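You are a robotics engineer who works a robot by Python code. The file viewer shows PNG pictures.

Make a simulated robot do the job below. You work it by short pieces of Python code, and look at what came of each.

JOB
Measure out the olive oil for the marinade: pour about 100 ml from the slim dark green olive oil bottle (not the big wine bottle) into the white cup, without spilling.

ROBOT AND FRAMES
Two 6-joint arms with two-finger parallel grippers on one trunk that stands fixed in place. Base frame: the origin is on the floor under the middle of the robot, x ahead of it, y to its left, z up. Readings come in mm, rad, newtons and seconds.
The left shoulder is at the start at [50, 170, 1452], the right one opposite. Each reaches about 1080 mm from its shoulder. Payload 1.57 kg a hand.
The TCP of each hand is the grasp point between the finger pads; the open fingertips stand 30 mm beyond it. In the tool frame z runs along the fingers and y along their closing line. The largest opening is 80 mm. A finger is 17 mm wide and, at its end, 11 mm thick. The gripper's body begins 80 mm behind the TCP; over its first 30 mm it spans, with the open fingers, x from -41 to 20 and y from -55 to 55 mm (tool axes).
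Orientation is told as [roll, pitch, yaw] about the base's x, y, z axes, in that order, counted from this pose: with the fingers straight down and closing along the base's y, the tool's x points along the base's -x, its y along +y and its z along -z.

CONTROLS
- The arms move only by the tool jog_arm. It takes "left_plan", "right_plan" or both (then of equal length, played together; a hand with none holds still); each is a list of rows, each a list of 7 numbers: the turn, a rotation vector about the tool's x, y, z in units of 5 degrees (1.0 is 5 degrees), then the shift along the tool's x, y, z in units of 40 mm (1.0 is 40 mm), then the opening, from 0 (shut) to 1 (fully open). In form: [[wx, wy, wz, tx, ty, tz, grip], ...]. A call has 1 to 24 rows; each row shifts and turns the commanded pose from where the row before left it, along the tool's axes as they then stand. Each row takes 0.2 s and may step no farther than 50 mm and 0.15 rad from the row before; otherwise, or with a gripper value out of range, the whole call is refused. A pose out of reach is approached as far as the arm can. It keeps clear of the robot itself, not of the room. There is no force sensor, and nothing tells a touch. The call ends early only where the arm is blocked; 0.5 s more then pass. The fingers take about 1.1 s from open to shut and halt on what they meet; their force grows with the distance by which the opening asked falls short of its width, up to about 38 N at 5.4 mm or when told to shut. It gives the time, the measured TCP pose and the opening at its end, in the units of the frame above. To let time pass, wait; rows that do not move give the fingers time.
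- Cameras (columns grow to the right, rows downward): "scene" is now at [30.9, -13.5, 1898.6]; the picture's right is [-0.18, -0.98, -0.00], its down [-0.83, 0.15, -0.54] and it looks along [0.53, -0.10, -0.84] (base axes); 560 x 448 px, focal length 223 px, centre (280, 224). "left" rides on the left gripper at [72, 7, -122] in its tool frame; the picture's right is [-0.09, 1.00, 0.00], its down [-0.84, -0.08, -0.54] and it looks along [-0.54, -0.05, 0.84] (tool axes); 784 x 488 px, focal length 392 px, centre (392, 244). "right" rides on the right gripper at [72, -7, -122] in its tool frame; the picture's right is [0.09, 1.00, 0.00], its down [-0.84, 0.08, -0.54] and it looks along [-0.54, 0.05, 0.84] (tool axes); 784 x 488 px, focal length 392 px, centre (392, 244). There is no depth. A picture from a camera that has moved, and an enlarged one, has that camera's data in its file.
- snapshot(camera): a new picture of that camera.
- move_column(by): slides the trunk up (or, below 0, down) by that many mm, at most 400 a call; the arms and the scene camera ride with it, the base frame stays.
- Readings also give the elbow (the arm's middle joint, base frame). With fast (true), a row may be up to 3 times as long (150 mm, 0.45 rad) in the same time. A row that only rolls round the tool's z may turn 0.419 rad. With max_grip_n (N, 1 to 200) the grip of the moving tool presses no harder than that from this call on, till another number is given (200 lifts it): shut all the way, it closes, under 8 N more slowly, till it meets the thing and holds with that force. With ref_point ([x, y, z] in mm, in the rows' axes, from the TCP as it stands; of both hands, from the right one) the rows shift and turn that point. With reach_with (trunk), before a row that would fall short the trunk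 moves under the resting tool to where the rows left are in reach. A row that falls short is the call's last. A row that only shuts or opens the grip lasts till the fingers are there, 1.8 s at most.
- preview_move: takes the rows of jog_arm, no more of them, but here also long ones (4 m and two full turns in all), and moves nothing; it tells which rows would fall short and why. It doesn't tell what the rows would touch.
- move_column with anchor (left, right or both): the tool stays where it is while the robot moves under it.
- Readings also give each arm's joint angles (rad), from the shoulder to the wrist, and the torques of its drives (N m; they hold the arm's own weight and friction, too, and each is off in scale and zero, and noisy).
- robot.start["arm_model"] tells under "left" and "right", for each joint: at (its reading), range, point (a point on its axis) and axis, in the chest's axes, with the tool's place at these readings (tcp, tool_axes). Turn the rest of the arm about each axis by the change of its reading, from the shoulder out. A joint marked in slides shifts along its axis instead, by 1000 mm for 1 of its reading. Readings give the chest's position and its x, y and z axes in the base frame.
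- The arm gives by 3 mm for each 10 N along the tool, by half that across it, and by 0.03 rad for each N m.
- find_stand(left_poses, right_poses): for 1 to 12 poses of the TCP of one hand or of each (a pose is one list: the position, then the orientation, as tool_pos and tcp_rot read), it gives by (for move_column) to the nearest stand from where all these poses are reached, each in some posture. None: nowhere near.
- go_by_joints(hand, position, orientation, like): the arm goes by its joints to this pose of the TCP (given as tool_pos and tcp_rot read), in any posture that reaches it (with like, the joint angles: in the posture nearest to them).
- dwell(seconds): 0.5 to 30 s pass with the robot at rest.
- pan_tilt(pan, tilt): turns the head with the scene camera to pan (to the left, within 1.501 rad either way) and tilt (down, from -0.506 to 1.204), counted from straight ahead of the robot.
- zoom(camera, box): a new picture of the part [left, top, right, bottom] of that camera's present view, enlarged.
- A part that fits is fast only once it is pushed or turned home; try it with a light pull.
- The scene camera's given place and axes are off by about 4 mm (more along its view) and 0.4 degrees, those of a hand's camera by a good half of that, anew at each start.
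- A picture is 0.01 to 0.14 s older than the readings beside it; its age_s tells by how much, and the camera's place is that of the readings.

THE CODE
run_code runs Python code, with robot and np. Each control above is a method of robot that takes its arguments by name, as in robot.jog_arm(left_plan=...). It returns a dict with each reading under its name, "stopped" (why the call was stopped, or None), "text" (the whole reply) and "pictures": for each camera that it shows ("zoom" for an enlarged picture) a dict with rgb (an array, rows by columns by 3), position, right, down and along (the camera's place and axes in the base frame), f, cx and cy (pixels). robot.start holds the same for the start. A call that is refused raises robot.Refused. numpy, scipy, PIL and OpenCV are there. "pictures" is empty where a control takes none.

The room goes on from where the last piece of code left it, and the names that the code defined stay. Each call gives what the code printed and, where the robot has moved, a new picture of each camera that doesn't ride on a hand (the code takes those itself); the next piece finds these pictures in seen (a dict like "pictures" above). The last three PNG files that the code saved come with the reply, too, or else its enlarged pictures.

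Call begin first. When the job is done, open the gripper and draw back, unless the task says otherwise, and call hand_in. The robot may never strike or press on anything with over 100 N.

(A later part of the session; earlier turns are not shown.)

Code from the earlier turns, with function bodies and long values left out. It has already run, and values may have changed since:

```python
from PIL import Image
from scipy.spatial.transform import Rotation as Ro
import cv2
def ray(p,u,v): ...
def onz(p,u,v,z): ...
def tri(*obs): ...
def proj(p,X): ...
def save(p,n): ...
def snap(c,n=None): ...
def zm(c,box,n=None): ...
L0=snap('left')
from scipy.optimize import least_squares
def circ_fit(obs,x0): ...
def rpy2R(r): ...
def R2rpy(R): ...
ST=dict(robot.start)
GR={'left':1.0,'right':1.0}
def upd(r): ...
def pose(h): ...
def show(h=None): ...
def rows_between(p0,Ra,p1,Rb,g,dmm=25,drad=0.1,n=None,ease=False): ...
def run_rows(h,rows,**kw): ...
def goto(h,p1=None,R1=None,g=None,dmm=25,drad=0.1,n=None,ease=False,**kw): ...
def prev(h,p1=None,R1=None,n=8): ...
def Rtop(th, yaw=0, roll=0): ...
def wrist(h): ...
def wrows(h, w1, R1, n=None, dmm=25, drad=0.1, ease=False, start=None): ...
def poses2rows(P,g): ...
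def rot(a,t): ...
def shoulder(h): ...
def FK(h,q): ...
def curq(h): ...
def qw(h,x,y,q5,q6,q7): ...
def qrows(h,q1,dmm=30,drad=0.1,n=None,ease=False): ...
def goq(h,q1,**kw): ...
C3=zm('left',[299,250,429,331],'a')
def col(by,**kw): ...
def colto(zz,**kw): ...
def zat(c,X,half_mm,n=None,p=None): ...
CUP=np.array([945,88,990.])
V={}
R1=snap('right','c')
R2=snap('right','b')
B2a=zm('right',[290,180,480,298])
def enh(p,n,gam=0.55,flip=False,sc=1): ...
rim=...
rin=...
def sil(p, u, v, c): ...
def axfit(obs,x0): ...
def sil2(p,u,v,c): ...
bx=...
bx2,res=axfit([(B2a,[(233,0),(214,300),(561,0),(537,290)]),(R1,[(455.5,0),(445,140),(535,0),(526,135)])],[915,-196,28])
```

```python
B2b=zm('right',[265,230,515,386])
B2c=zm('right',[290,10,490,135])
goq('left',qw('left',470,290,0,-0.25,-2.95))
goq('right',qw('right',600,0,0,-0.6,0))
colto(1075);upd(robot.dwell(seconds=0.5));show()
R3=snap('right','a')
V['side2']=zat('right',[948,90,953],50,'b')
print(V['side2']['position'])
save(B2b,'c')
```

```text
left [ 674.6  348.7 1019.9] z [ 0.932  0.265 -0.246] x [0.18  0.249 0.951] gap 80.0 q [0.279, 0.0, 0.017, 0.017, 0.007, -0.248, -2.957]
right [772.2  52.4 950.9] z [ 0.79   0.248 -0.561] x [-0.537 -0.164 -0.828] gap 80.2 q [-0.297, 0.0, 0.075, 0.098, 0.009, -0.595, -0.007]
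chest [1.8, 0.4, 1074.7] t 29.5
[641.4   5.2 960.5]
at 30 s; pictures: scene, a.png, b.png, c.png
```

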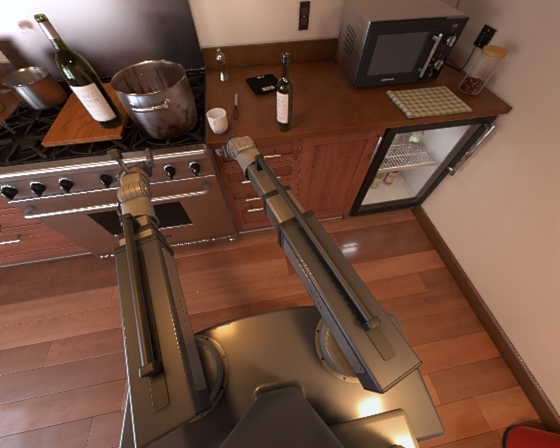

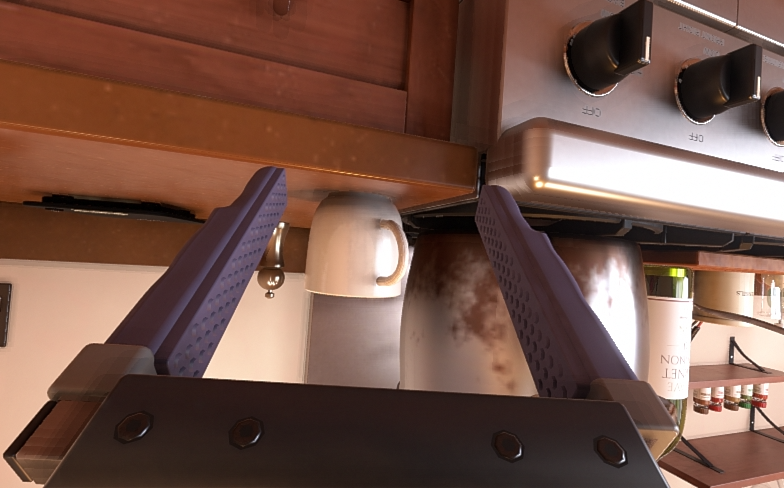

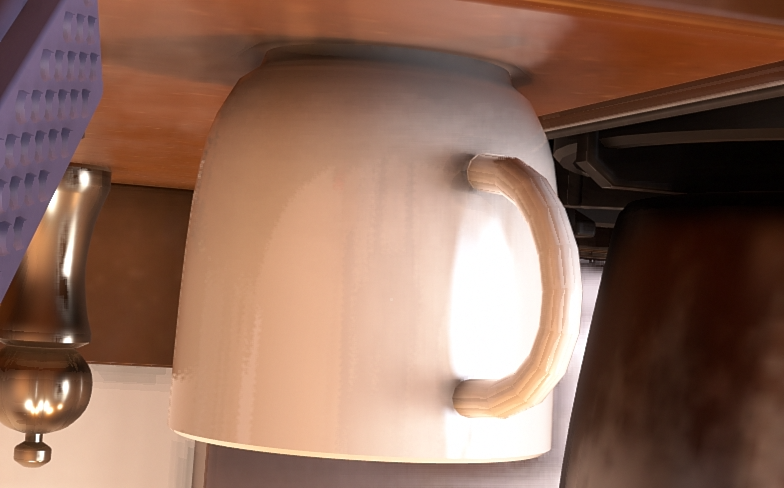

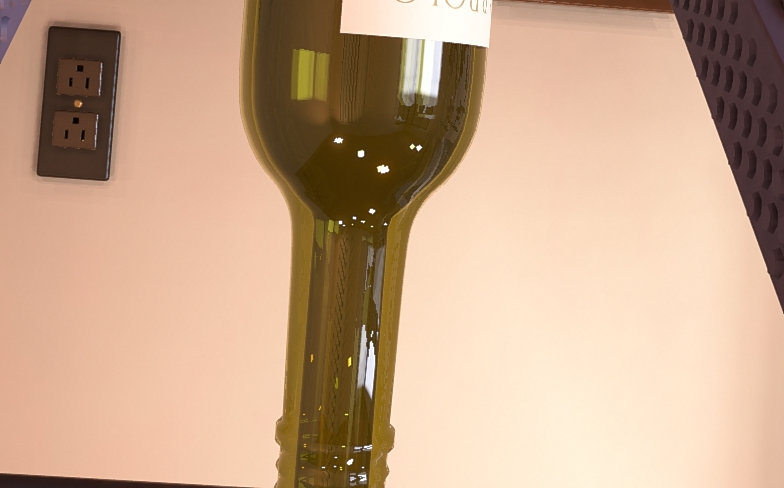

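```python
S=V['side2'];cc=np.array([947.9,90.1])
for u,v in [(171,425),(173,370),(178,300),(185,240),(193,190),(203,150),(216,115),(232,88),(250,70),(262,62),(266,52)]: print(sil(S,u,v,cc),end=' ')
print()
for u,v in [(551,450),(553,400),(556,180),(547,140),(533,108),(515,87),(510,72)]: print(sil(S,u,v,cc),end=' ')
print()
print('side (first)',[sil(V['side'],u,v,cc) for u,v in [(233,438),(243,320),(255,235),(270,175),(300,125),(694,413),(695,250),(688,150),(665,95)]])
print('foot front',onz(S,390,40,915),onz(S,390,40,913))
bb=np.array([913.8,-195.5])
g=B2b['rgb'].astype(int).sum(2)
for v in range(60,485,20):
    row=g[v,200:540];idx=np.where(row<470)[0]
    l,r_=sil(B2b,200+idx[0]-0.5,v,bb),sil(B2b,200+idx[-1]+0.5,v,bb);print(v,l,r_)
enh(B2c,'a')
```

```text
(-41.36, 992.3) (-41.83, 981.4) (-41.95, 967.5) (-41.54, 955.4) (-40.76, 945.4) (-39.44, 937.2) (-37.45, 930.0) (-34.73, 924.2) (-31.46, 920.2) (-29.21, 918.3) (-28.57, 916.2) 
(35.48, 992.4) (35.13, 982.2) (32.4, 937.4) (29.95, 929.3) (26.59, 922.9) (22.58, 918.8) (21.32, 915.8) 
side (first) [(-41.67, 988.7), (-41.02, 961.0), (-39.61, 941.1), (-37.35, 927.2), (-32.13, 916.1), (36.9, 988.6), (35.9, 955.0), (34.14, 934.0), (30.25, 921.5)]
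foot front [925.098  80.189 915.   ] [937.569  83.486 913.   ]
60 (-31.24, 1081.5) (30.69, 1076.8)
80 (-31.34, 1086.6) (30.56, 1081.9)
100 (-30.94, 1091.6) (30.18, 1087.0)
120 (-29.79, 1096.6) (29.8, 1092.1)
140 (-27.4, 1101.4) (28.41, 1097.3)
160 (-24.76, 1106.3) (26.27, 1102.5)
180 (-20.6, 1111.1) (22.61, 1107.9)
200 (-17.45, 1116.0) (17.94, 1113.4)
220 (-15.29, 1120.9) (15.29, 1118.7)
240 (-14.9, 1125.9) (14.41, 1123.8)
260 (-14.5, 1130.9) (14.03, 1128.9)
280 (-14.36, 1136.0) (13.91, 1133.9)
300 (-14.21, 1141.0) (13.79, 1139.0)
320 (-14.07, 1146.0) (13.67, 1144.1)
340 (-14.18, 1151.0) (13.54, 1149.1)
360 (-14.03, 1156.1) (13.67, 1154.1)
380 (-13.89, 1161.1) (13.55, 1159.2)
400 (-13.75, 1166.1) (13.43, 1164.2)
420 (-15.11, 1171.1) (13.31, 1169.3)
440 (-14.96, 1176.1) (14.7, 1174.1)
460 (-14.32, 1181.1) (13.07, 1179.3)
480 (-13.68, 1186.1) (13.2, 1184.3)
at 30 s; pictures: a.png
```

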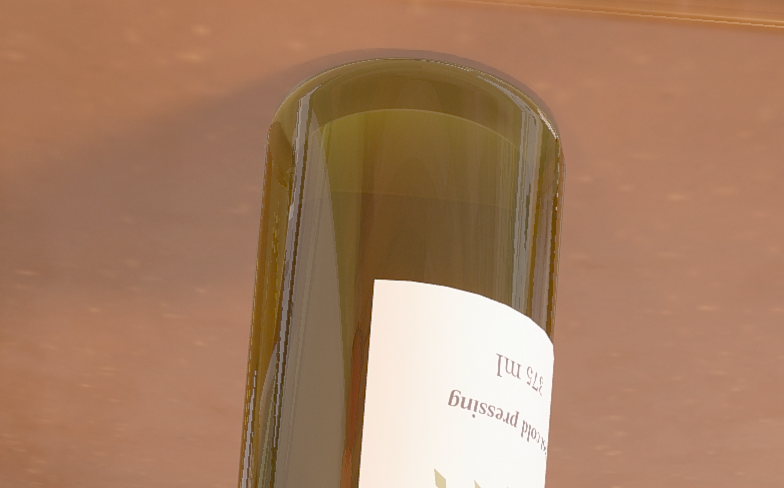

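```python
cz=np.array([922,924,930,937,945,955,967,992.])-992; cr=np.array([22,26,30.3,32.7,34,34.8,35.5,36.1])
zs=np.linspace(-70,0,701);cV=np.cumsum(np.pi*np.interp(zs,cz,cr)**2*0.1)/1000
print('depth below rim for',[(v,round(float(np.interp(v,cV,zs)),1)) for v in (25,50,75,90,100,110,125)],cV[-1])
bz=np.array([926,1088,1095,1102,1110,1116,1122,1135,1195.]);br=np.array([28.4,28.4,26.5,23.5,18,14,12,11,10])
def held(al):
    zz=np.arange(926.25,1195,0.5);r=np.interp(zz,bz,br)
    h=-10+(1195-zz)/np.tan(np.radians(al))
    t=np.clip(h/r,-1,1);return float(np.sum(r*r*(np.arcsin(t)+t*np.sqrt(1-t*t)+np.pi/2))*0.5/1000)
print('now',np.pi*28.4**2*(1058-926)/1000,[(a_,round(held(a_))) for a_ in range(70,91,1)])
BX=np.array([914.0,-195.5])
def q_for_tcp(xy,q5,q6,q7,h='right'):
    def f(x): return FK(h,[x[0],x[1],q5,q6,q7])[0][:2]-np.array(xy)
    s=least_squares(f,[0,700],x_scale=[0.001,1]);return np.array([s.x[0],s.x[1],q5,q6,q7])
qg=q_for_tcp(BX,np.pi/2,np.radians(-35),-np.pi/2);pg,Rg=FK('right',qg);print(qg,pg,Rg)
goq('right',qw('right',560,-300,0,-0.6,0))
ppre=pg-130*Rg[:,2];wpre=ppre-220*Rg[:,2]
qpre=qw('right',wpre[0],wpre[1],np.pi/2,0,-np.pi/2);qpre[3]=-(np.arctan2(Rg[1,2],Rg[0,2])+qpre[0]);print(qpre)
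goq('right',qpre);show('right')
R4=snap('right','a')
```

```text
depth below rim for [(25, -59.9), (50, -52.3), (75, -45.3), (90, -41.2), (100, -38.5), (110, -35.9), (125, -32.0)] 253.08195269760228
now 334.4725521296786 [(70, 477), (71, 476), (72, 474), (73, 471), (74, 468), (75, 463), (76, 457), (77, 450), (78, 441), (79, 430), (80, 417), (81, 400), (82, 377), (83, 350), (84, 321), (85, 289), (86, 256), (87, 223), (88, 190), (89, 158), (90, 127)]
[  0.177 674.219   1.571  -0.611  -1.571] [ 914.  -195.5 1074.7] [[-0.    -0.42   0.907]
 [-0.     0.907  0.42 ]
 [-1.     0.    -0.   ]]
clock: 31.6
left_tool_pos: [674.6, 348.5, 1019.9]
left_tcp_rot: [0.644, 1.258, -2.197]
left_finger_gap: 80.0
left_joint angles: [0.279, 0.0, 0.017, 0.017, 0.007, -0.248, -2.957]
left_joint torques: [0.28, 0.16, -0.27, -0.39, -0.01, 0.95, 0.01]
left_elbow: [371.8, 262.6, 1076.9]
right_tool_pos: [786.4, -84.6, 950.0]
right_tcp_rot: [-0.001, -0.968, 0.118]
right_finger_gap: 80.2
right_joint angles: [-0.117, 0.0, 0.068, 0.091, 0.002, -0.602, -0.002]
right_joint torques: [-0.37, 0.02, -0.09, -0.08, -0.08, 0.86, 0.03]
right_elbow: [506.1, -118.1, 1076.2]
right hand out of reach, approached as far as the arm can: row 5 (row 5: the arm can't take that pose from this posture; short by 10.0 mm and 0.017 rad)
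right joints allow a turn about the tool's z of: [2.967, -2.967]
trunk travel left (down, up): [-581.0, 389.0]
chest position: [1.9, 0.3, 1074.7]
chest axes: [[1.0, 0.0, -0.0003], [0.0, 1.0, -0.0003], [0.0003, 0.0003, 1.0]]
head pan, tilt: [-0.183, 0.997]
[  0.308 572.48    1.571  -0.741  -1.571]
clock: 33.8
left_tool_pos: [674.6, 348.3, 1019.9]
left_tcp_rot: [0.644, 1.258, -2.197]
left_finger_gap: 80.0
left_joint angles: [0.279, 0.0, 0.017, 0.017, 0.007, -0.248, -2.957]
left_joint torques: [0.02, 0.16, 0.2, 0.06, -0.03, 0.94, 0.02]
left_elbow: [371.8, 262.6, 1076.9]
right_tool_pos: [796.1, -163.5, 996.6]
right_tcp_rot: [0.3, -1.189, 0.136]
right_finger_gap: 80.2
right_joint angles: [0.148, 0.0, 0.073, 0.094, 0.979, -0.691, -0.976]
right_joint torques: [-0.51, 0.0, 0.45, 0.43, 0.46, 0.52, 0.03]
right_elbow: [511.9, -237.9, 1078.1]
right hand out of reach, approached as far as the arm can: row 9 (row 9: the arm can't take that pose from this posture; short by 22.0 mm and 0.07 rad)
right joints allow a turn about the tool's z of: [3.84, -1.92]
trunk travel left (down, up): [-581.0, 389.0]
chest position: [1.9, 0.1, 1074.7]
chest axes: [[1.0, 0.0, -0.0003], [0.0, 1.0, -0.0001], [0.0003, 0.0001, 1.0]]
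head pan, tilt: [-0.183, 0.997]
right [ 796.1 -163.5  996.6] z [ 0.838  0.413 -0.356] x [-0.369 -0.051 -0.928] gap 80.2 q [0.148, 0.0, 0.073, 0.094, 0.979, -0.691, -0.976]
chest [1.9, 0.1, 1074.7] t 33.8
at 34 s; pictures: scene, a.png
```

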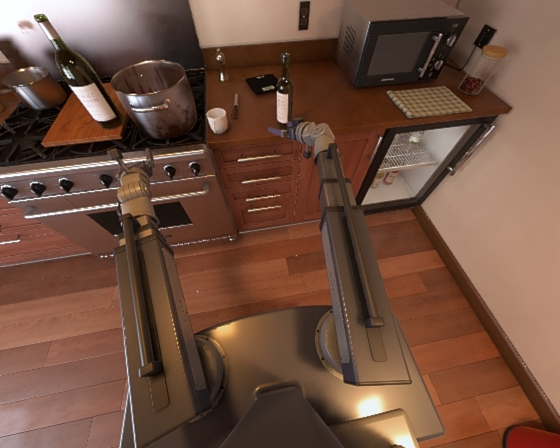

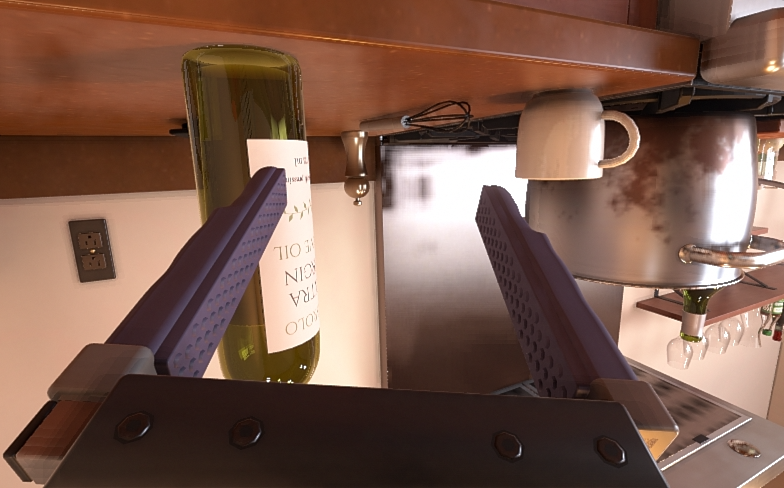

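```python
class Short(Exception): pass
def run_rows(h,rows,**kw):
    for i in range(0,len(rows),24):
        r=upd(robot.jog_arm(**{h+'_plan':rows[i:i+24]},**kw))
        if r.get('stopped') or 'short by' in r['text'] or 'out of reach' in r['text']:
            print(r['text']);raise Short()
    return r
for n in (4,6,12,20):
    print(n,robot.preview_move(right_plan=qrows('right',qpre,n=n))['text'])
p,R=FK('right',curq('right'));p2,R2_=pose('right');print(p-p2,Ro.from_matrix(R.T@R2_).as_rotvec())
q=curq('right')
for name,dq in dict(yaw=[0.3,0,0,0,0],r=[0,-100,0,0,0],q5=[0,0,0.55,0,0],q5b=[0,0,-0.55,0,0],q6=[0,0,0,-0.4,0],q7=[0,0,0,0,-0.6]).items():
    print(name,robot.preview_move(right_plan=qrows('right',q+np.array(dq),n=10))['text'])
```

```text
4 every row is in reach
6 every row is in reach
12 every row is in reach
20 every row is in reach
[ 0.341  0.482 -0.115] [-0.004  0.001 -0.   ]
yaw every row is in reach
r every row is in reach
q5 every row is in reach
q5b every row is in reach
q6 every row is in reach
q7 every row is in reach
at 34 s; pictures: scene
```

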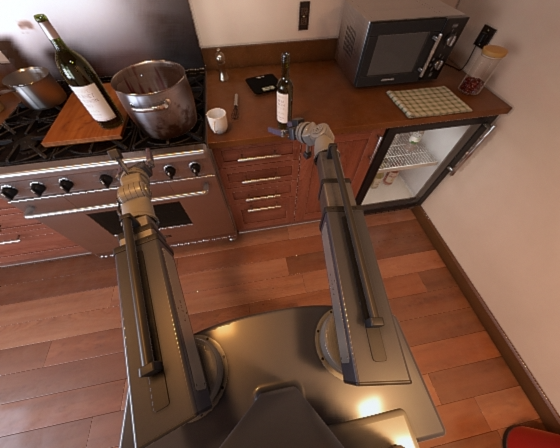

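```python
q=curq('right');q[1]=540
r=goq('right',q,dmm=15,drad=0.05);show('right')
r=goq('right',qpre,dmm=15,drad=0.05);print(r['text']);show('right')
R4=snap('right','a')
```

```text
right [ 770.1 -159.8  996.8] z [ 0.838  0.411 -0.358] x [-0.371 -0.05  -0.927] gap 80.2 q [0.147, 0.0, 0.059, 0.08, 0.977, -0.689, -0.974]
chest [1.7, 0.1, 1074.7] t 34.6
clock: 37.1
left_tool_pos: [673.8, 347.1, 1020.1]
left_tcp_rot: [0.644, 1.258, -2.197]
left_finger_gap: 80.0
left_joint angles: [0.279, 0.0, 0.017, 0.017, 0.007, -0.248, -2.957]
left_joint torques: [-0.14, 0.16, 0.18, 0.08, -0.07, 0.93, 0.04]
left_elbow: [371.8, 262.6, 1076.9]
right_tool_pos: [798.9, -249.7, 1074.5]
right_tcp_rot: [-0.621, -1.568, 1.054]
right_finger_gap: 80.2
right_joint angles: [0.304, 0.0, 0.077, 0.098, 1.567, -0.738, -1.571]
right_joint torques: [-0.05, 0.01, -0.17, -0.16, 0.79, 0.09, -0.06]
right_elbow: [505.5, -310.5, 1077.5]
right joints allow a turn about the tool's z of: [4.538, -1.396]
trunk travel left (down, up): [-581.0, 389.0]
chest position: [1.9, -0.1, 1074.7]
chest axes: [[1.0, 0.0, -0.0003], [0.0, 1.0, 0.0], [0.0003, 0.0, 1.0]]
head pan, tilt: [-0.183, 0.997]
right [ 798.9 -249.7 1074.5] z [ 0.908  0.42  -0.002] x [-0.001 -0.002 -1.   ] gap 80.2 q [0.304, 0.0, 0.077, 0.098, 1.567, -0.738, -1.571]
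chest [1.9, -0.1, 1074.7] t 37.1
at 37 s; pictures: scene, a.png
```

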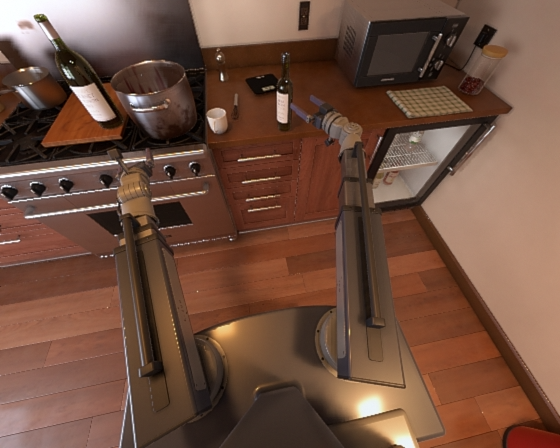

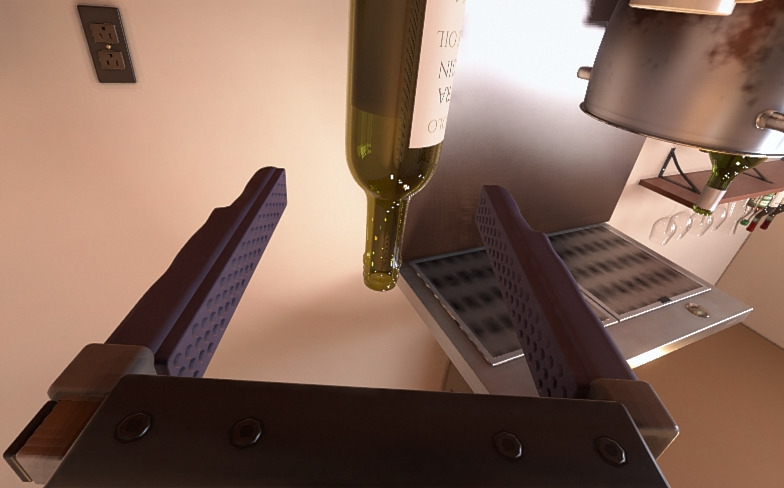

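```python
B4=zm('right',[270,0,520,156]);enh(B4,'a')
B4m=zm('right',[300,200,460,300]);save(B4m,'b')
g=B4['rgb'].astype(int).sum(2)
print([sil(R4,u,v,BX) for u,v in [(350.5,0),(345.5,140),(444.5,135),(363,280),(398,282)]])
MO=np.array([178.,0,0]) # mouth centre is at -x of the tool
MO=np.array([-178.,0,0])
def mouth_of(p,R): return p+R@MO
def q_pour(al,xy,phi=None,zz=None):
    def qq(x): return np.array([x[0],x[1],np.radians(90-al),-(x[2] if phi is None else np.radians(phi)),-np.pi/2])
    def f(x):
        m=mouth_of(*FK('right',qq(x)))
        return [m[0]-xy[0],m[1]-xy[1],(m[2]-zz) if phi is None else x[2]-0.7]
    s=least_squares(f,[0,700,0.7],x_scale=[0.001,1,0.005]);return qq(s.x)
def tilt():
    p,R=pose('right');return float(np.degrees(np.arccos(-R[2,0])))
qa=curq('right');qa[1]=470;goq('right',qa,dmm=15,drad=0.05)
DRY=[690,76]
goq('right',q_pour(75,DRY,phi=42),dmm=15,drad=0.05);print(tilt(),mouth_of(*pose('right')))
for al in (80,81,81.5,82,82.3,82.6,83,84,86):
    goq('right',q_pour(al,DRY,phi=42),dmm=4,drad=0.015);print(al,round(tilt(),2),mouth_of(*pose('right')),ST['clock'])
goq('right',q_pour(79,DRY,phi=42),n=3);print(79,round(tilt(),2),mouth_of(*pose('right')),ST['clock'])
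show('right')
```

```text
[(-28.6, 1008.4), (-28.93, 1084.1), (33.09, 1074.2), (-11.68, 1197.0), (16.22, 1195.3)]
75.10309732659861 [689.581  75.365 980.26 ]
80 79.92 [689.657  73.843 962.767] 47.8
81 80.95 [687.918  75.973 957.407] 48.5
81.5 81.46 [689.704  76.519 956.924] 49.4
82 81.98 [687.106  74.133 954.539] 50.0
82.3 81.98 [689.706  75.233 953.939] 50.7
82.6 82.67 [690.56   76.231 952.722] 51.4
83 83.18 [688.721  76.242 948.832] 52.2
84 83.81 [689.951  76.536 948.387] 53.1
86 86.22 [688.97   74.042 940.839] 54.2
79 79.17 [690.083  74.67  964.542] 55.2
right [701.3 -99.8 931.1] z [ 0.732  0.173 -0.658] x [ 0.063 -0.98  -0.188] gap 80.2 q [-0.066, 0.0, 0.037, 0.054, 0.187, -0.733, -1.564]
chest [1.8, 0.3, 1074.7] t 55.2
at 55 s; pictures: scene, a.png, b.png
```

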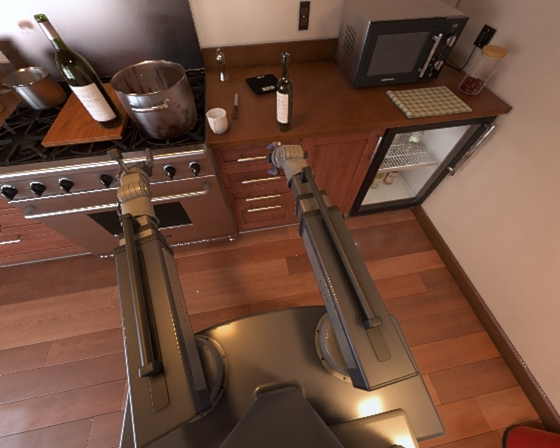

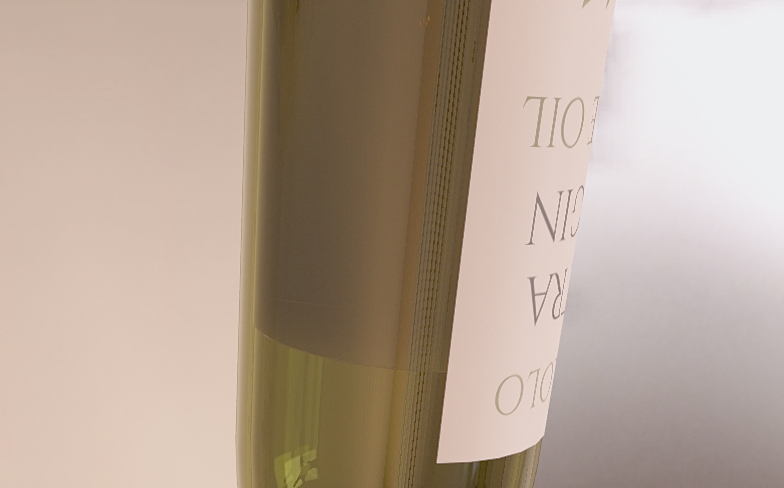

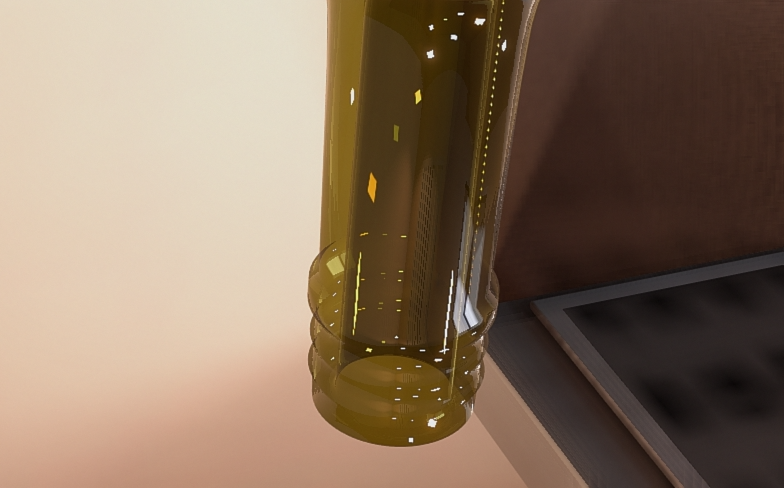

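```python
print(axfit([(B2a,[(233,0),(214,300),(561,0),(537,290)]),(R1,[(455.5,0),(445,140),(535,0),(526,135)]),(R4,[(350.5,0),(345.5,140),(444.5,135)])],[915,-196,28]))
BX=np.array([911.5,-194.5])
qg=q_for_tcp(BX,np.pi/2,np.radians(-35),-np.pi/2);pg,Rg=FK('right',qg)
def q_line(d):
    w=pg-(220+d)*Rg[:,2]
    q=qw('right',w[0],w[1],np.pi/2,0,-np.pi/2);q[3]=-(np.arctan2(Rg[1,2],Rg[0,2])+q[0]);return q
qa=q_line(130);qa[1]=470
goq('right',qa,dmm=15,drad=0.05)
goq('right',q_line(130),dmm=15,drad=0.05)
colto(1017);show()
goq('right',q_line(70),dmm=10,drad=0.05);show('right')
R5=snap('right','a')
p,R=pose('right');print(proj(R5,p),proj(R5,[BX[0],BX[1],1040]))
zs_=zat('scene',[880,-200,1020],170,'b')
```

```text
(array([ 908.959, -195.741,   30.664]), array([ 0.3, -0.7,  0.6,  0.1,  0.6,  0.6, -0.4, -0.2, -0.6, -0.3, -0.2]))
left [672.9 348.9 962.9] z [ 0.932  0.266 -0.245] x [0.179 0.249 0.952] gap 80.0 q [0.279, 0.0, 0.017, 0.017, 0.005, -0.248, -2.955]
right [ 792.7 -247.  1017.1] z [0.908 0.42  0.002] x [ 0.001  0.004 -1.   ] gap 80.2 q [0.302, 0.0, 0.075, 0.093, 1.574, -0.737, -1.571]
chest [0.1, -0.2, 1018.2] t 65.1
right [ 849.7 -223.3 1018. ] z [ 0.906  0.422 -0.001] x [-0.002  0.001 -1.   ] gap 80.2 q [0.239, 0.0, 0.101, 0.117, 1.569, -0.674, -1.566]
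chest [0.2, -0.2, 1018.1] t 67.2
[394.117 236.181] [389.967 204.552]
at 67 s; pictures: scene, a.png, b.png
```

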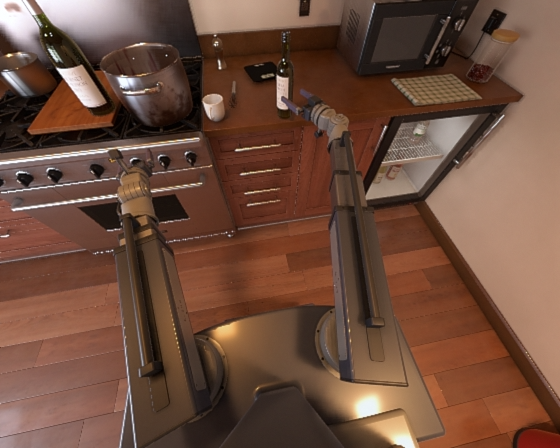

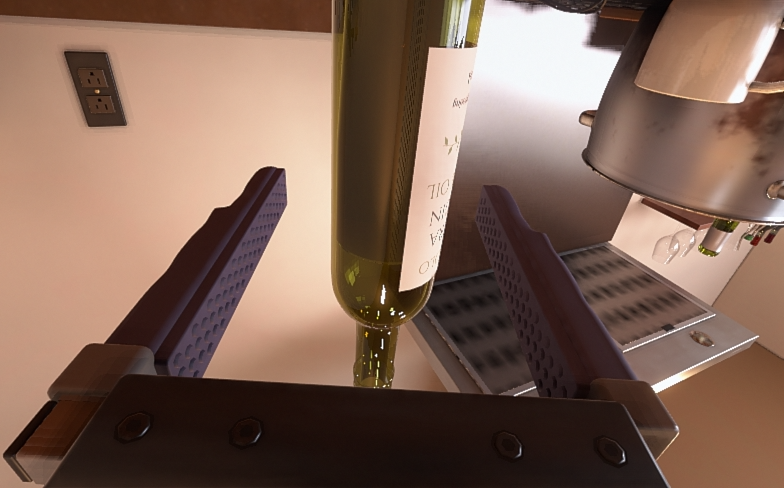

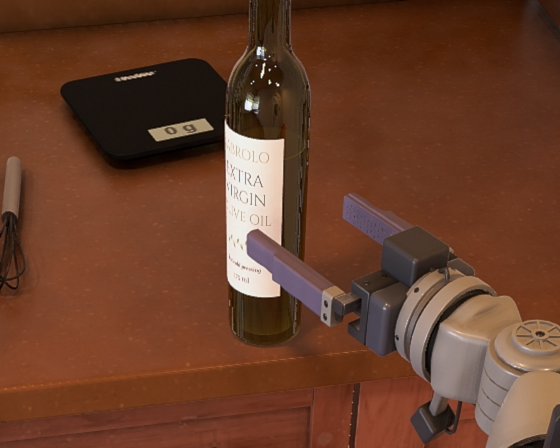

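```python
p,R=pose('right')
for x_,y_ in [(6,-40),(-6,-40),(6,40),(-6,40)]: print(proj(R5,p+R@np.array([x_,y_,30.])))
print([sil(R5,u,v,BX) for u,v in [(332,40),(331,200),(332,280),(478,40),(453,200),(435,280)]])
fit,res=axfit([(B2a,[(233,0),(214,300),(561,0),(537,290)]),(R1,[(455.5,0),(445,140),(535,0),(526,135)]),(R4,[(350.5,0),(345.5,140),(444.5,135)]),(R5,[(332,40),(331,200),(478,40),(453,200)])],[915,-196,28]);print(fit,res)
print('in tool',R.T@(np.array([fit[0],fit[1],p[2]])-p))
```

```text
[298.432 178.106]
[299.524 204.137]
[489.768 194.097]
[483.627 218.949]
[(-31.19, 963.4), (-31.26, 1038.1), (-30.42, 1091.1), (30.25, 957.8), (32.52, 1031.1), (30.98, 1083.7)]
[ 908.851 -195.762   30.698] [ 0.2 -0.7  0.6  0.1  0.6  0.6 -0.4 -0.2 -0.6 -0.3 -0.3  0.1  0.2 -1.   1.2]
in tool [-0.071 -0.018 65.247]
at 67 s; pictures: none, as the robot has not moved
```

```python
BX=np.array([908.5,-192.3])
qg=q_for_tcp(BX,np.pi/2,np.radians(-35),-np.pi/2);pg,Rg=FK('right',qg)
goq('right',q_line(55),dmm=6,drad=0.05)
goq('right',q_line(0),dmm=7,drad=0.05);upd(robot.dwell(seconds=0.5));show('right')
R6=snap('right','a')
zs_=zat('scene',[900,-200,1020],150,'b')
print(ST['right_joint torques'])
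```

```text
right [ 909.1 -192.4 1018.6] z [0.905 0.425 0.004] x [ 0.003  0.004 -1.   ] gap 80.2 q [0.173, 0.0, 0.127, 0.143, 1.581, -0.613, -1.576]
chest [0.3, -0.2, 1018.1] t 70.8
[0.17, 0.04, 0.2, 0.24, 0.59, -0.01, -0.01]
at 71 s; pictures: scene, a.png, b.png
```

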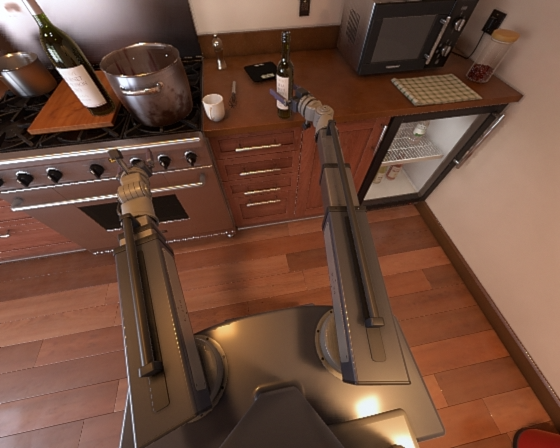

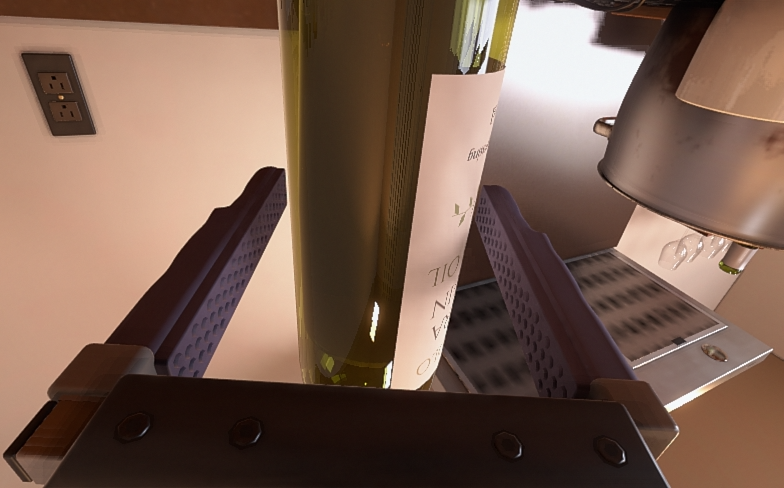

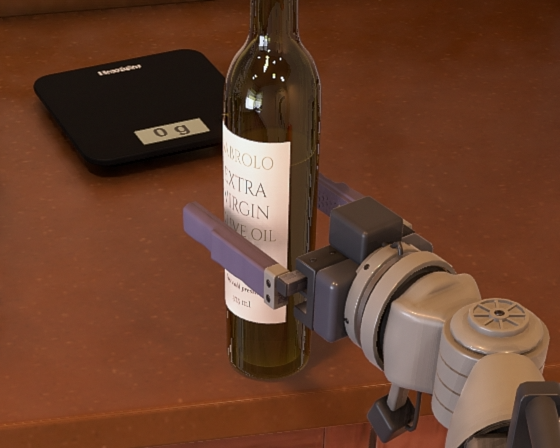

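```python
def grip(h,g,**kw):
    GR[h]=g;return upd(robot.jog_arm(**{h+'_plan':[[0,0,0,0,0,0,g]]},**kw))
for g_ in (0.84,0.78,0.72,0.0):
    grip('right',g_);print(g_,ST['right_finger_gap'],ST['right_tool_pos'])
upd(robot.dwell(seconds=0.5));show('right')
GRASP=pose('right');QG=curq('right');WG=ST['chest position'][2]
R7=snap('right','a')
col(25);upd(robot.dwell(seconds=0.7));show('right');print(ST['right_joint torques'])
R8=snap('right','b')
zs_=zat('scene',[900,-200,1060],170,'c')
```

```text
0.84 67.2 [909.6, -192.4, 1018.5]
0.78 62.2 [909.1, -192.5, 1017.4]
0.72 61.8 [909.0, -192.5, 1017.4]
0.0 61.7 [908.9, -192.5, 1017.4]
right [ 908.9 -192.5 1017.4] z [0.905 0.426 0.004] x [ 0.003  0.003 -1.   ] gap 61.7 q [0.173, 0.0, 0.127, 0.143, 1.578, -0.611, -1.576]
chest [0.4, -0.3, 1018.1] t 74.6
right [ 909.4 -192.  1042.8] z [0.905 0.425 0.005] x [ 0.004  0.004 -1.   ] gap 61.7 q [0.173, 0.0, 0.127, 0.143, 1.581, -0.611, -1.578]
chest [1.0, 0.6, 1042.1] t 76.1
[0.06, 0.05, 0.18, 0.04, 1.4, -0.02, -0.01]
at 76 s; pictures: scene, a.png, b.png, c.png
```

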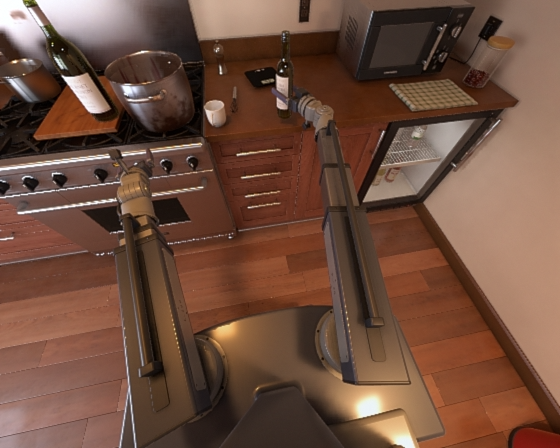

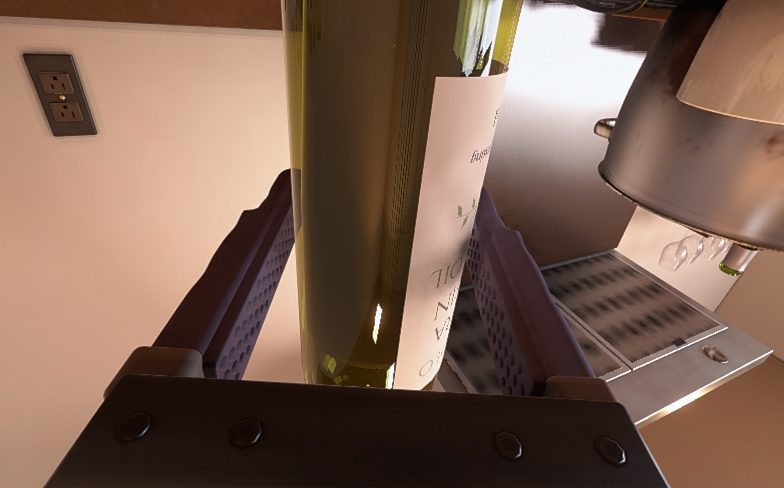

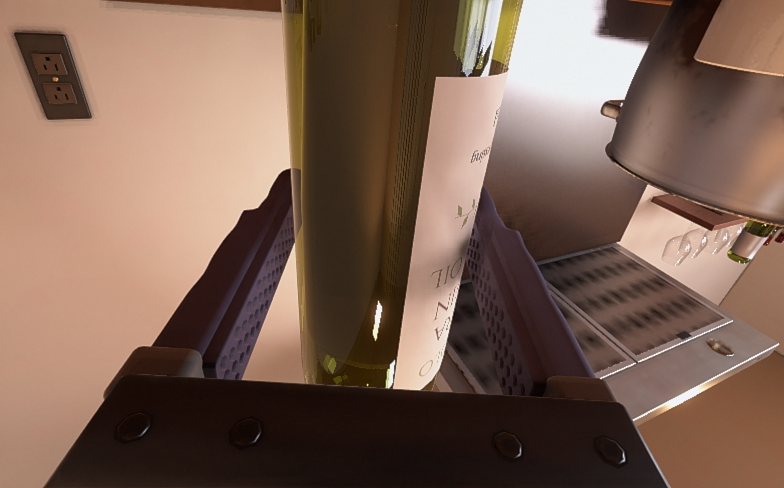

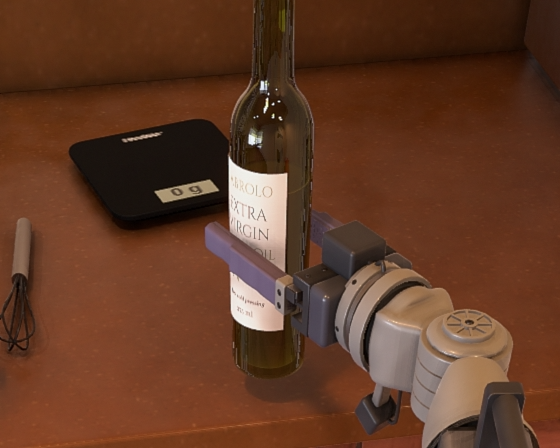

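```python
colto(1158)
goq('left',qw('left',540,125,0,-0.26,-2.95),dmm=15,drad=0.05)
MXY=np.array([947.5,76.0])
q70=q_pour(70,MXY,phi=42);print(q70)
q0=curq('right')
for t in np.linspace(0,1,8):
    p,R=FK('right',q0+(q70-q0)*t);print(mouth_of(p,R),p+R@[103,0,0])
print(robot.preview_move(right_plan=qrows('right',q70,n=24))['text'])
goq('right',q_pour(45,[935,-10],phi=39),dmm=10,drad=0.04,ease=True)
upd(robot.dwell(seconds=0.5))
goq('right',q70,dmm=8,drad=0.025,ease=True)
upd(robot.dwell(seconds=0.7));show();print(tilt(),mouth_of(*pose('right')))
R9=snap('right','a');L9=snap('left','b')
zs_=zat('scene',[940,-30,1020],170,'c')
```

```text
[ -0.031 740.904   0.349  -0.733  -1.571]
[ 908.674 -192.259 1337.585] [ 910.026 -191.267 1056.59 ]
[ 921.518 -136.336 1312.366] [ 915.682 -183.745 1035.455]
[ 931.192  -84.751 1281.376] [ 921.154 -179.492 1017.02 ]
[ 938.021  -38.663 1245.637] [ 926.781 -178.082 1001.922]
[ 942.467    0.989 1206.345] [ 932.856 -178.953  990.731]
[ 945.099   33.526 1164.83 ] [ 939.614 -181.421  983.919]
[ 946.553   58.558 1122.511] [ 947.208 -184.699  981.846]
[ 947.5     76.    1080.849] [ 955.702 -187.926  984.741]
every row is in reach
left [ 755.6  104.1 1102.2] z [ 0.962 -0.08  -0.261] x [0.272 0.171 0.947] gap 80.0 q [-0.098, 0.0, 0.047, 0.047, -0.047, -0.262, -2.899]
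right [ 956.8  -89.9 1019.5] z [ 0.731  0.25  -0.635] x [ 0.023 -0.939 -0.343] gap 61.7 q [-0.035, 0.0, 0.164, 0.18, 0.337, -0.737, -1.557]
chest [1.7, 0.2, 1159.6] t 98.4
69.94647717042118 [ 952.753   77.259 1080.536]
at 98 s; pictures: scene, a.png, b.png, c.png
```

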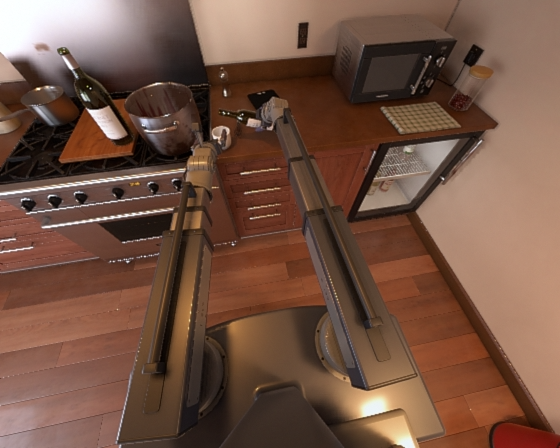

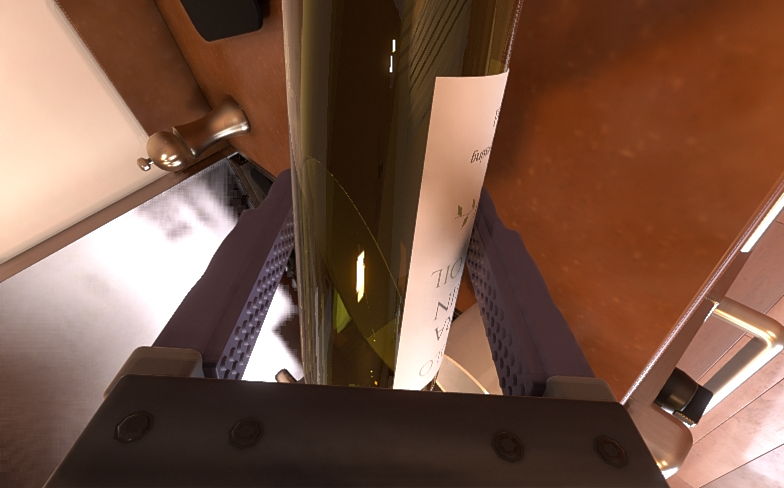

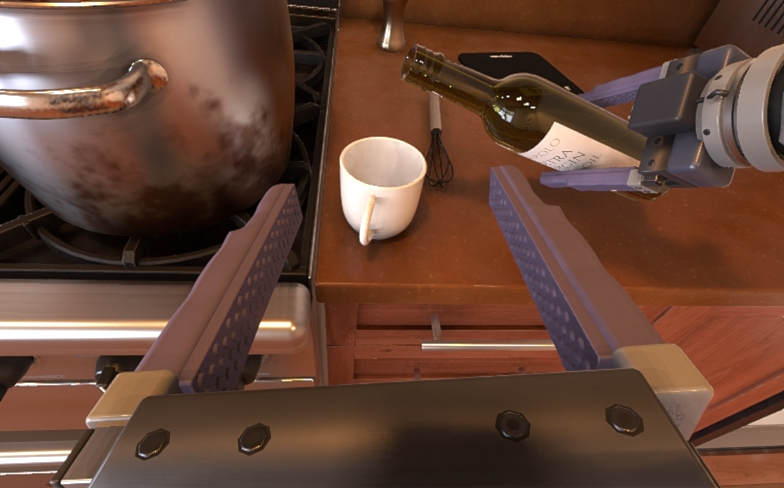

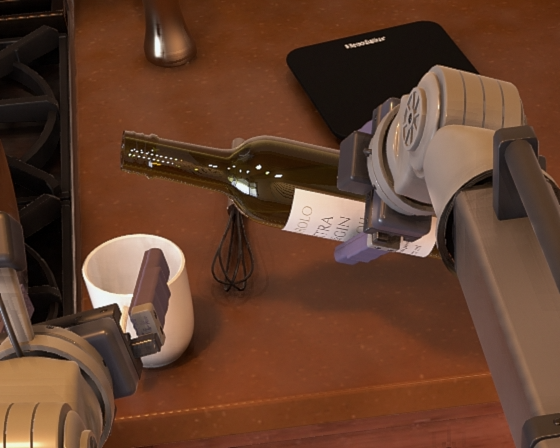

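```python
m=mouth_of(*pose('right'))
M1=zat('left',m,30,'a',p=L9)
goq('left',qw('left',660,105,0,-0.27,-2.95),dmm=12,drad=0.05);upd(robot.dwell(seconds=0.6));show('left')
L10=snap('left','b')
M2=zat('left',m,30,'c',p=L10)
print(proj(M1,m),proj(M2,m),L10['position'])
```

```text
left [ 872.6   82.5 1099.4] z [ 0.958 -0.104 -0.268] x [0.282 0.156 0.947] gap 80.0 q [-0.106, 0.0, 0.106, 0.106, 0.009, -0.269, -2.964]
chest [1.9, 0.2, 1159.6] t 101.9
[391.951 243.951] [392.13  244.054] [ 776.1  100.5 1202.4]
at 102 s; pictures: scene, a.png, b.png, c.png
```

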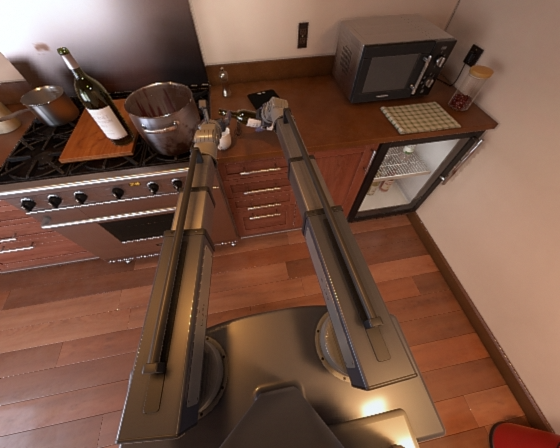

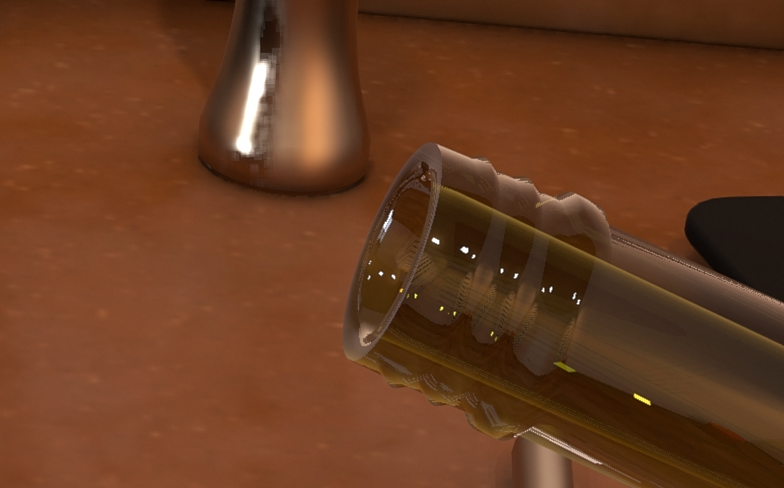

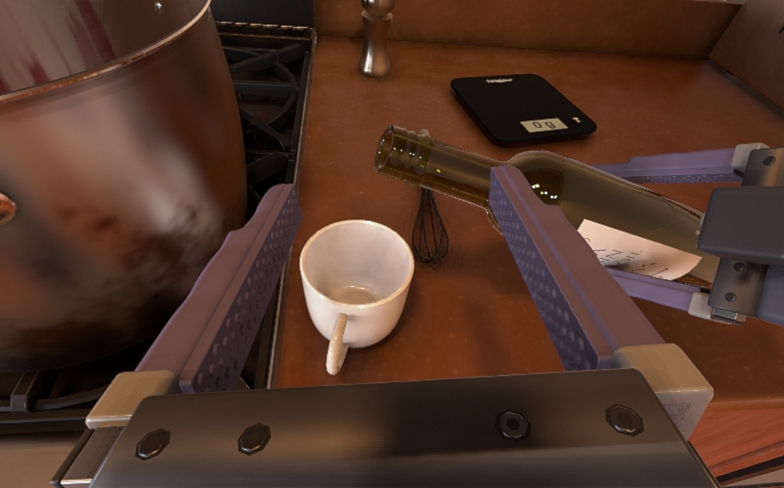

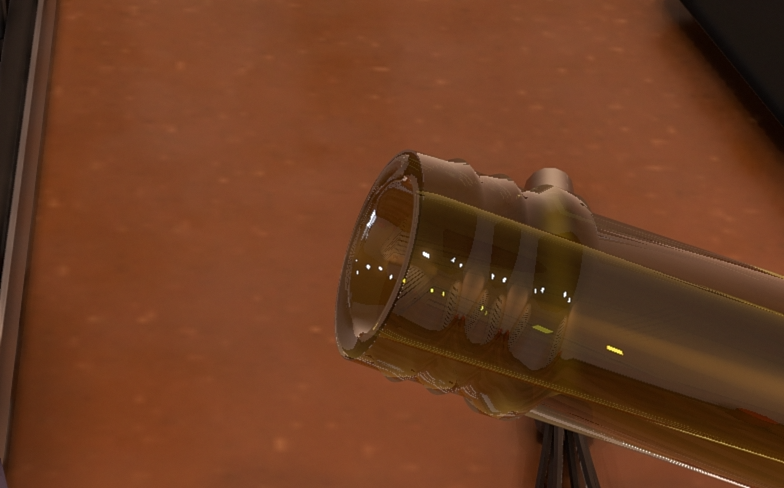

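```python
print(tri((M1,392,252),(M2,379,255)),m)
MXY=np.array([947.5,76.0])
def tiltto(al,**kw):
    kw=kw or dict(dmm=3,drad=0.012)
    goq('right',q_pour(al,MXY,phi=42),**kw)
tiltto(80,dmm=4,drad=0.015,ease=True);upd(robot.dwell(seconds=0.7));print(tilt(),mouth_of(*pose('right')))
L11=snap('left','a')
BOX=[217,165,497,339]
def cupview(): return zm('left',BOX)
C0=cupview()
RIMZ=991.5;CC=np.array([947.9,90.1])
def ring(p,zz,r,c=None,n=120):
    c=CC if c is None else c
    t=np.linspace(0,2*np.pi,n);return proj(p,np.stack([c[0]+r*np.cos(t),c[1]+r*np.sin(t),np.full(n,zz)],1))
def overlay(p,n,vols=(25,50,75,100,125)):
    im=p['rgb'].copy()
    for zz,r,c_ in [(990.4,39.25,(0,0,255)),(990.3,36.2,(0,0,255))]+[(RIMZ+np.interp(v,cV,zs),np.interp(np.interp(v,cV,zs),cz,cr),(255,0,0) if v==100 else (0,150,0)) for v in vols]:
        for u,v in ring(p,zz,r,n=70): cv2.circle(im,(int(round(u)),int(round(v))),1,c_,-1)
    Image.fromarray(im).save(n+'.png')
overlay(C0,'b')
zs_=zat('scene',[940,20,1000],120,'c')
```

```text
(array([ 949.538,   78.387, 1081.008]), [0.8, 0.8]) [ 952.753   77.259 1080.536]
80.08783014423676 [ 948.025   74.176 1044.241]
at 107 s; pictures: scene, a.png, b.png, c.png
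```

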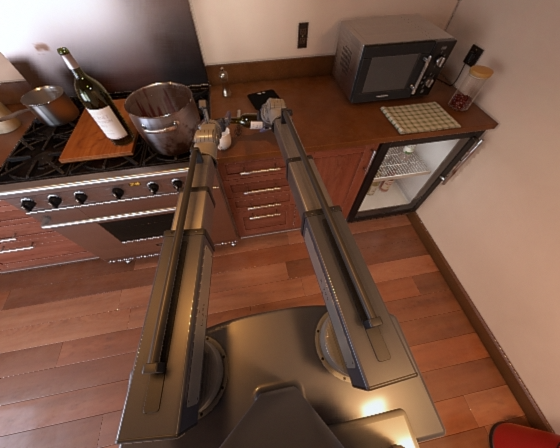

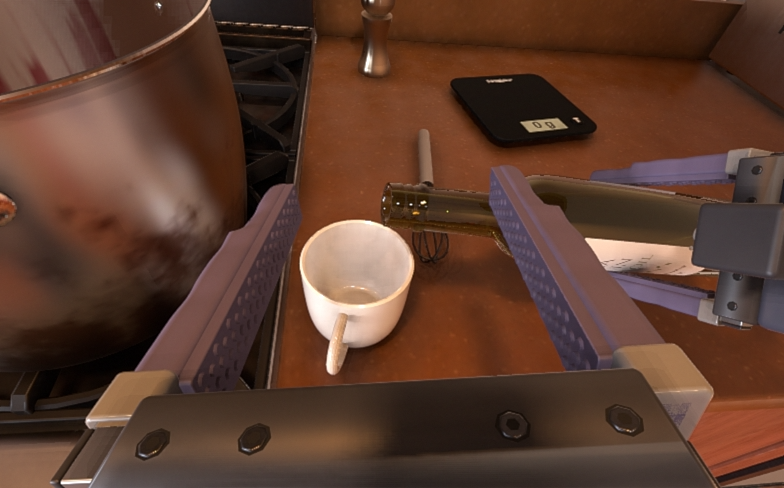

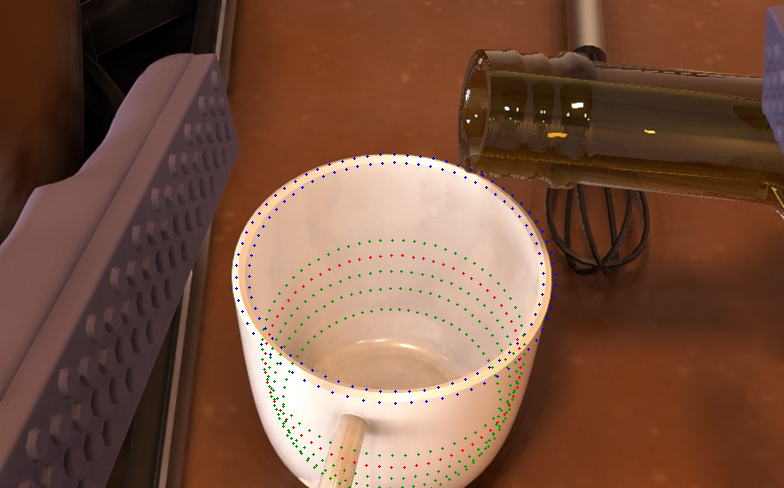

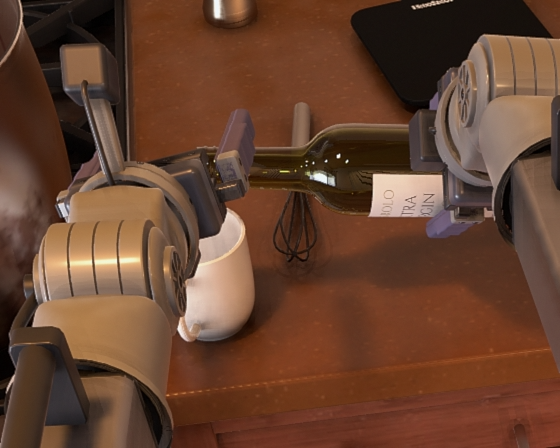

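```python
CC=np.array([947.7,90.8])
MXY=np.array([949.0,80.0])
mask=np.zeros(C0['rgb'].shape[:2],np.uint8);cv2.fillPoly(mask,[np.round(ring(C0,990.3,34)).astype(np.int32)],1);mask=mask>0
def yel(p):
    im=p['rgb'].astype(float);return (im[...,1]-im[...,2])/(im[...,1]+10)
print(np.percentile(yel(C0)[mask],[50,90,99,99.9]))
low=mask.copy();low[:250]=False
def oilpx(p): return int(((yel(p)>0.45)&low).sum())
print(oilpx(C0))
def sheet(fr,n,crop=(200,20,680,420),cols=3,sc=0.8):
    ims=[]
    for lab,p in fr:
        im=p['rgb'][crop[1]:crop[3],crop[0]:crop[2]].copy();cv2.putText(im,lab,(5,20),0,0.6,(255,255,255),2);ims.append(cv2.resize(im,None,fx=sc,fy=sc,interpolation=cv2.INTER_AREA))
    while len(ims)%cols: ims.append(np.zeros_like(ims[0]))
    Image.fromarray(np.vstack([np.hstack(ims[i:i+cols]) for i in range(0,len(ims),cols)])).save(n+'.png')
fr=[]
def look():
    r=robot.zoom(camera='left',box=BOX);p=r['pictures']['zoom'];t=r.get('clock',ST['clock'])
    fr.append(('%.1f deg t%.1f'%(tilt(),t),p));return p
try:
    for al in (80.5,81.2,81.9,82.5,83,83.5,84,84.5,85):
        tiltto(al);p=look();n=oilpx(p);print(al,round(tilt(),2),mouth_of(*pose('right')),n,ST['clock'])
        if n>150: break
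    for i in range(3):
        upd(robot.dwell(seconds=0.5));p=look();n=oilpx(p);print(n,ST['clock'])
finally:
    tiltto(79,n=3)
upd(robot.dwell(seconds=1));p=look();print(tilt(),oilpx(p))
sheet(fr[-9:],'a');overlay(p,'b')
```

```text
[0.106 0.193 0.236 0.257]
0
80.5 80.15 [ 950.449   80.397 1042.765] 0 107.8
81.2 81.41 [ 950.141   79.552 1039.9  ] 0 108.6
81.9 81.81 [ 947.855   79.524 1036.467] 0 109.4
82.5 82.44 [ 946.955   79.799 1035.828] 0 110.3
83 82.95 [ 947.813   77.668 1033.739] 0 111.1
83.5 83.93 [ 950.134   79.931 1031.133] 0 112.1
84 83.81 [ 947.646   78.798 1031.887] 0 112.9
84.5 84.27 [ 949.037   79.546 1028.57 ] 0 114.2
85 85.02 [ 947.569   77.838 1027.666] 0 114.9
0 115.5
0 116.0
0 116.5
79.11380189251436 0
at 118 s; pictures: scene, a.png, b.png
```

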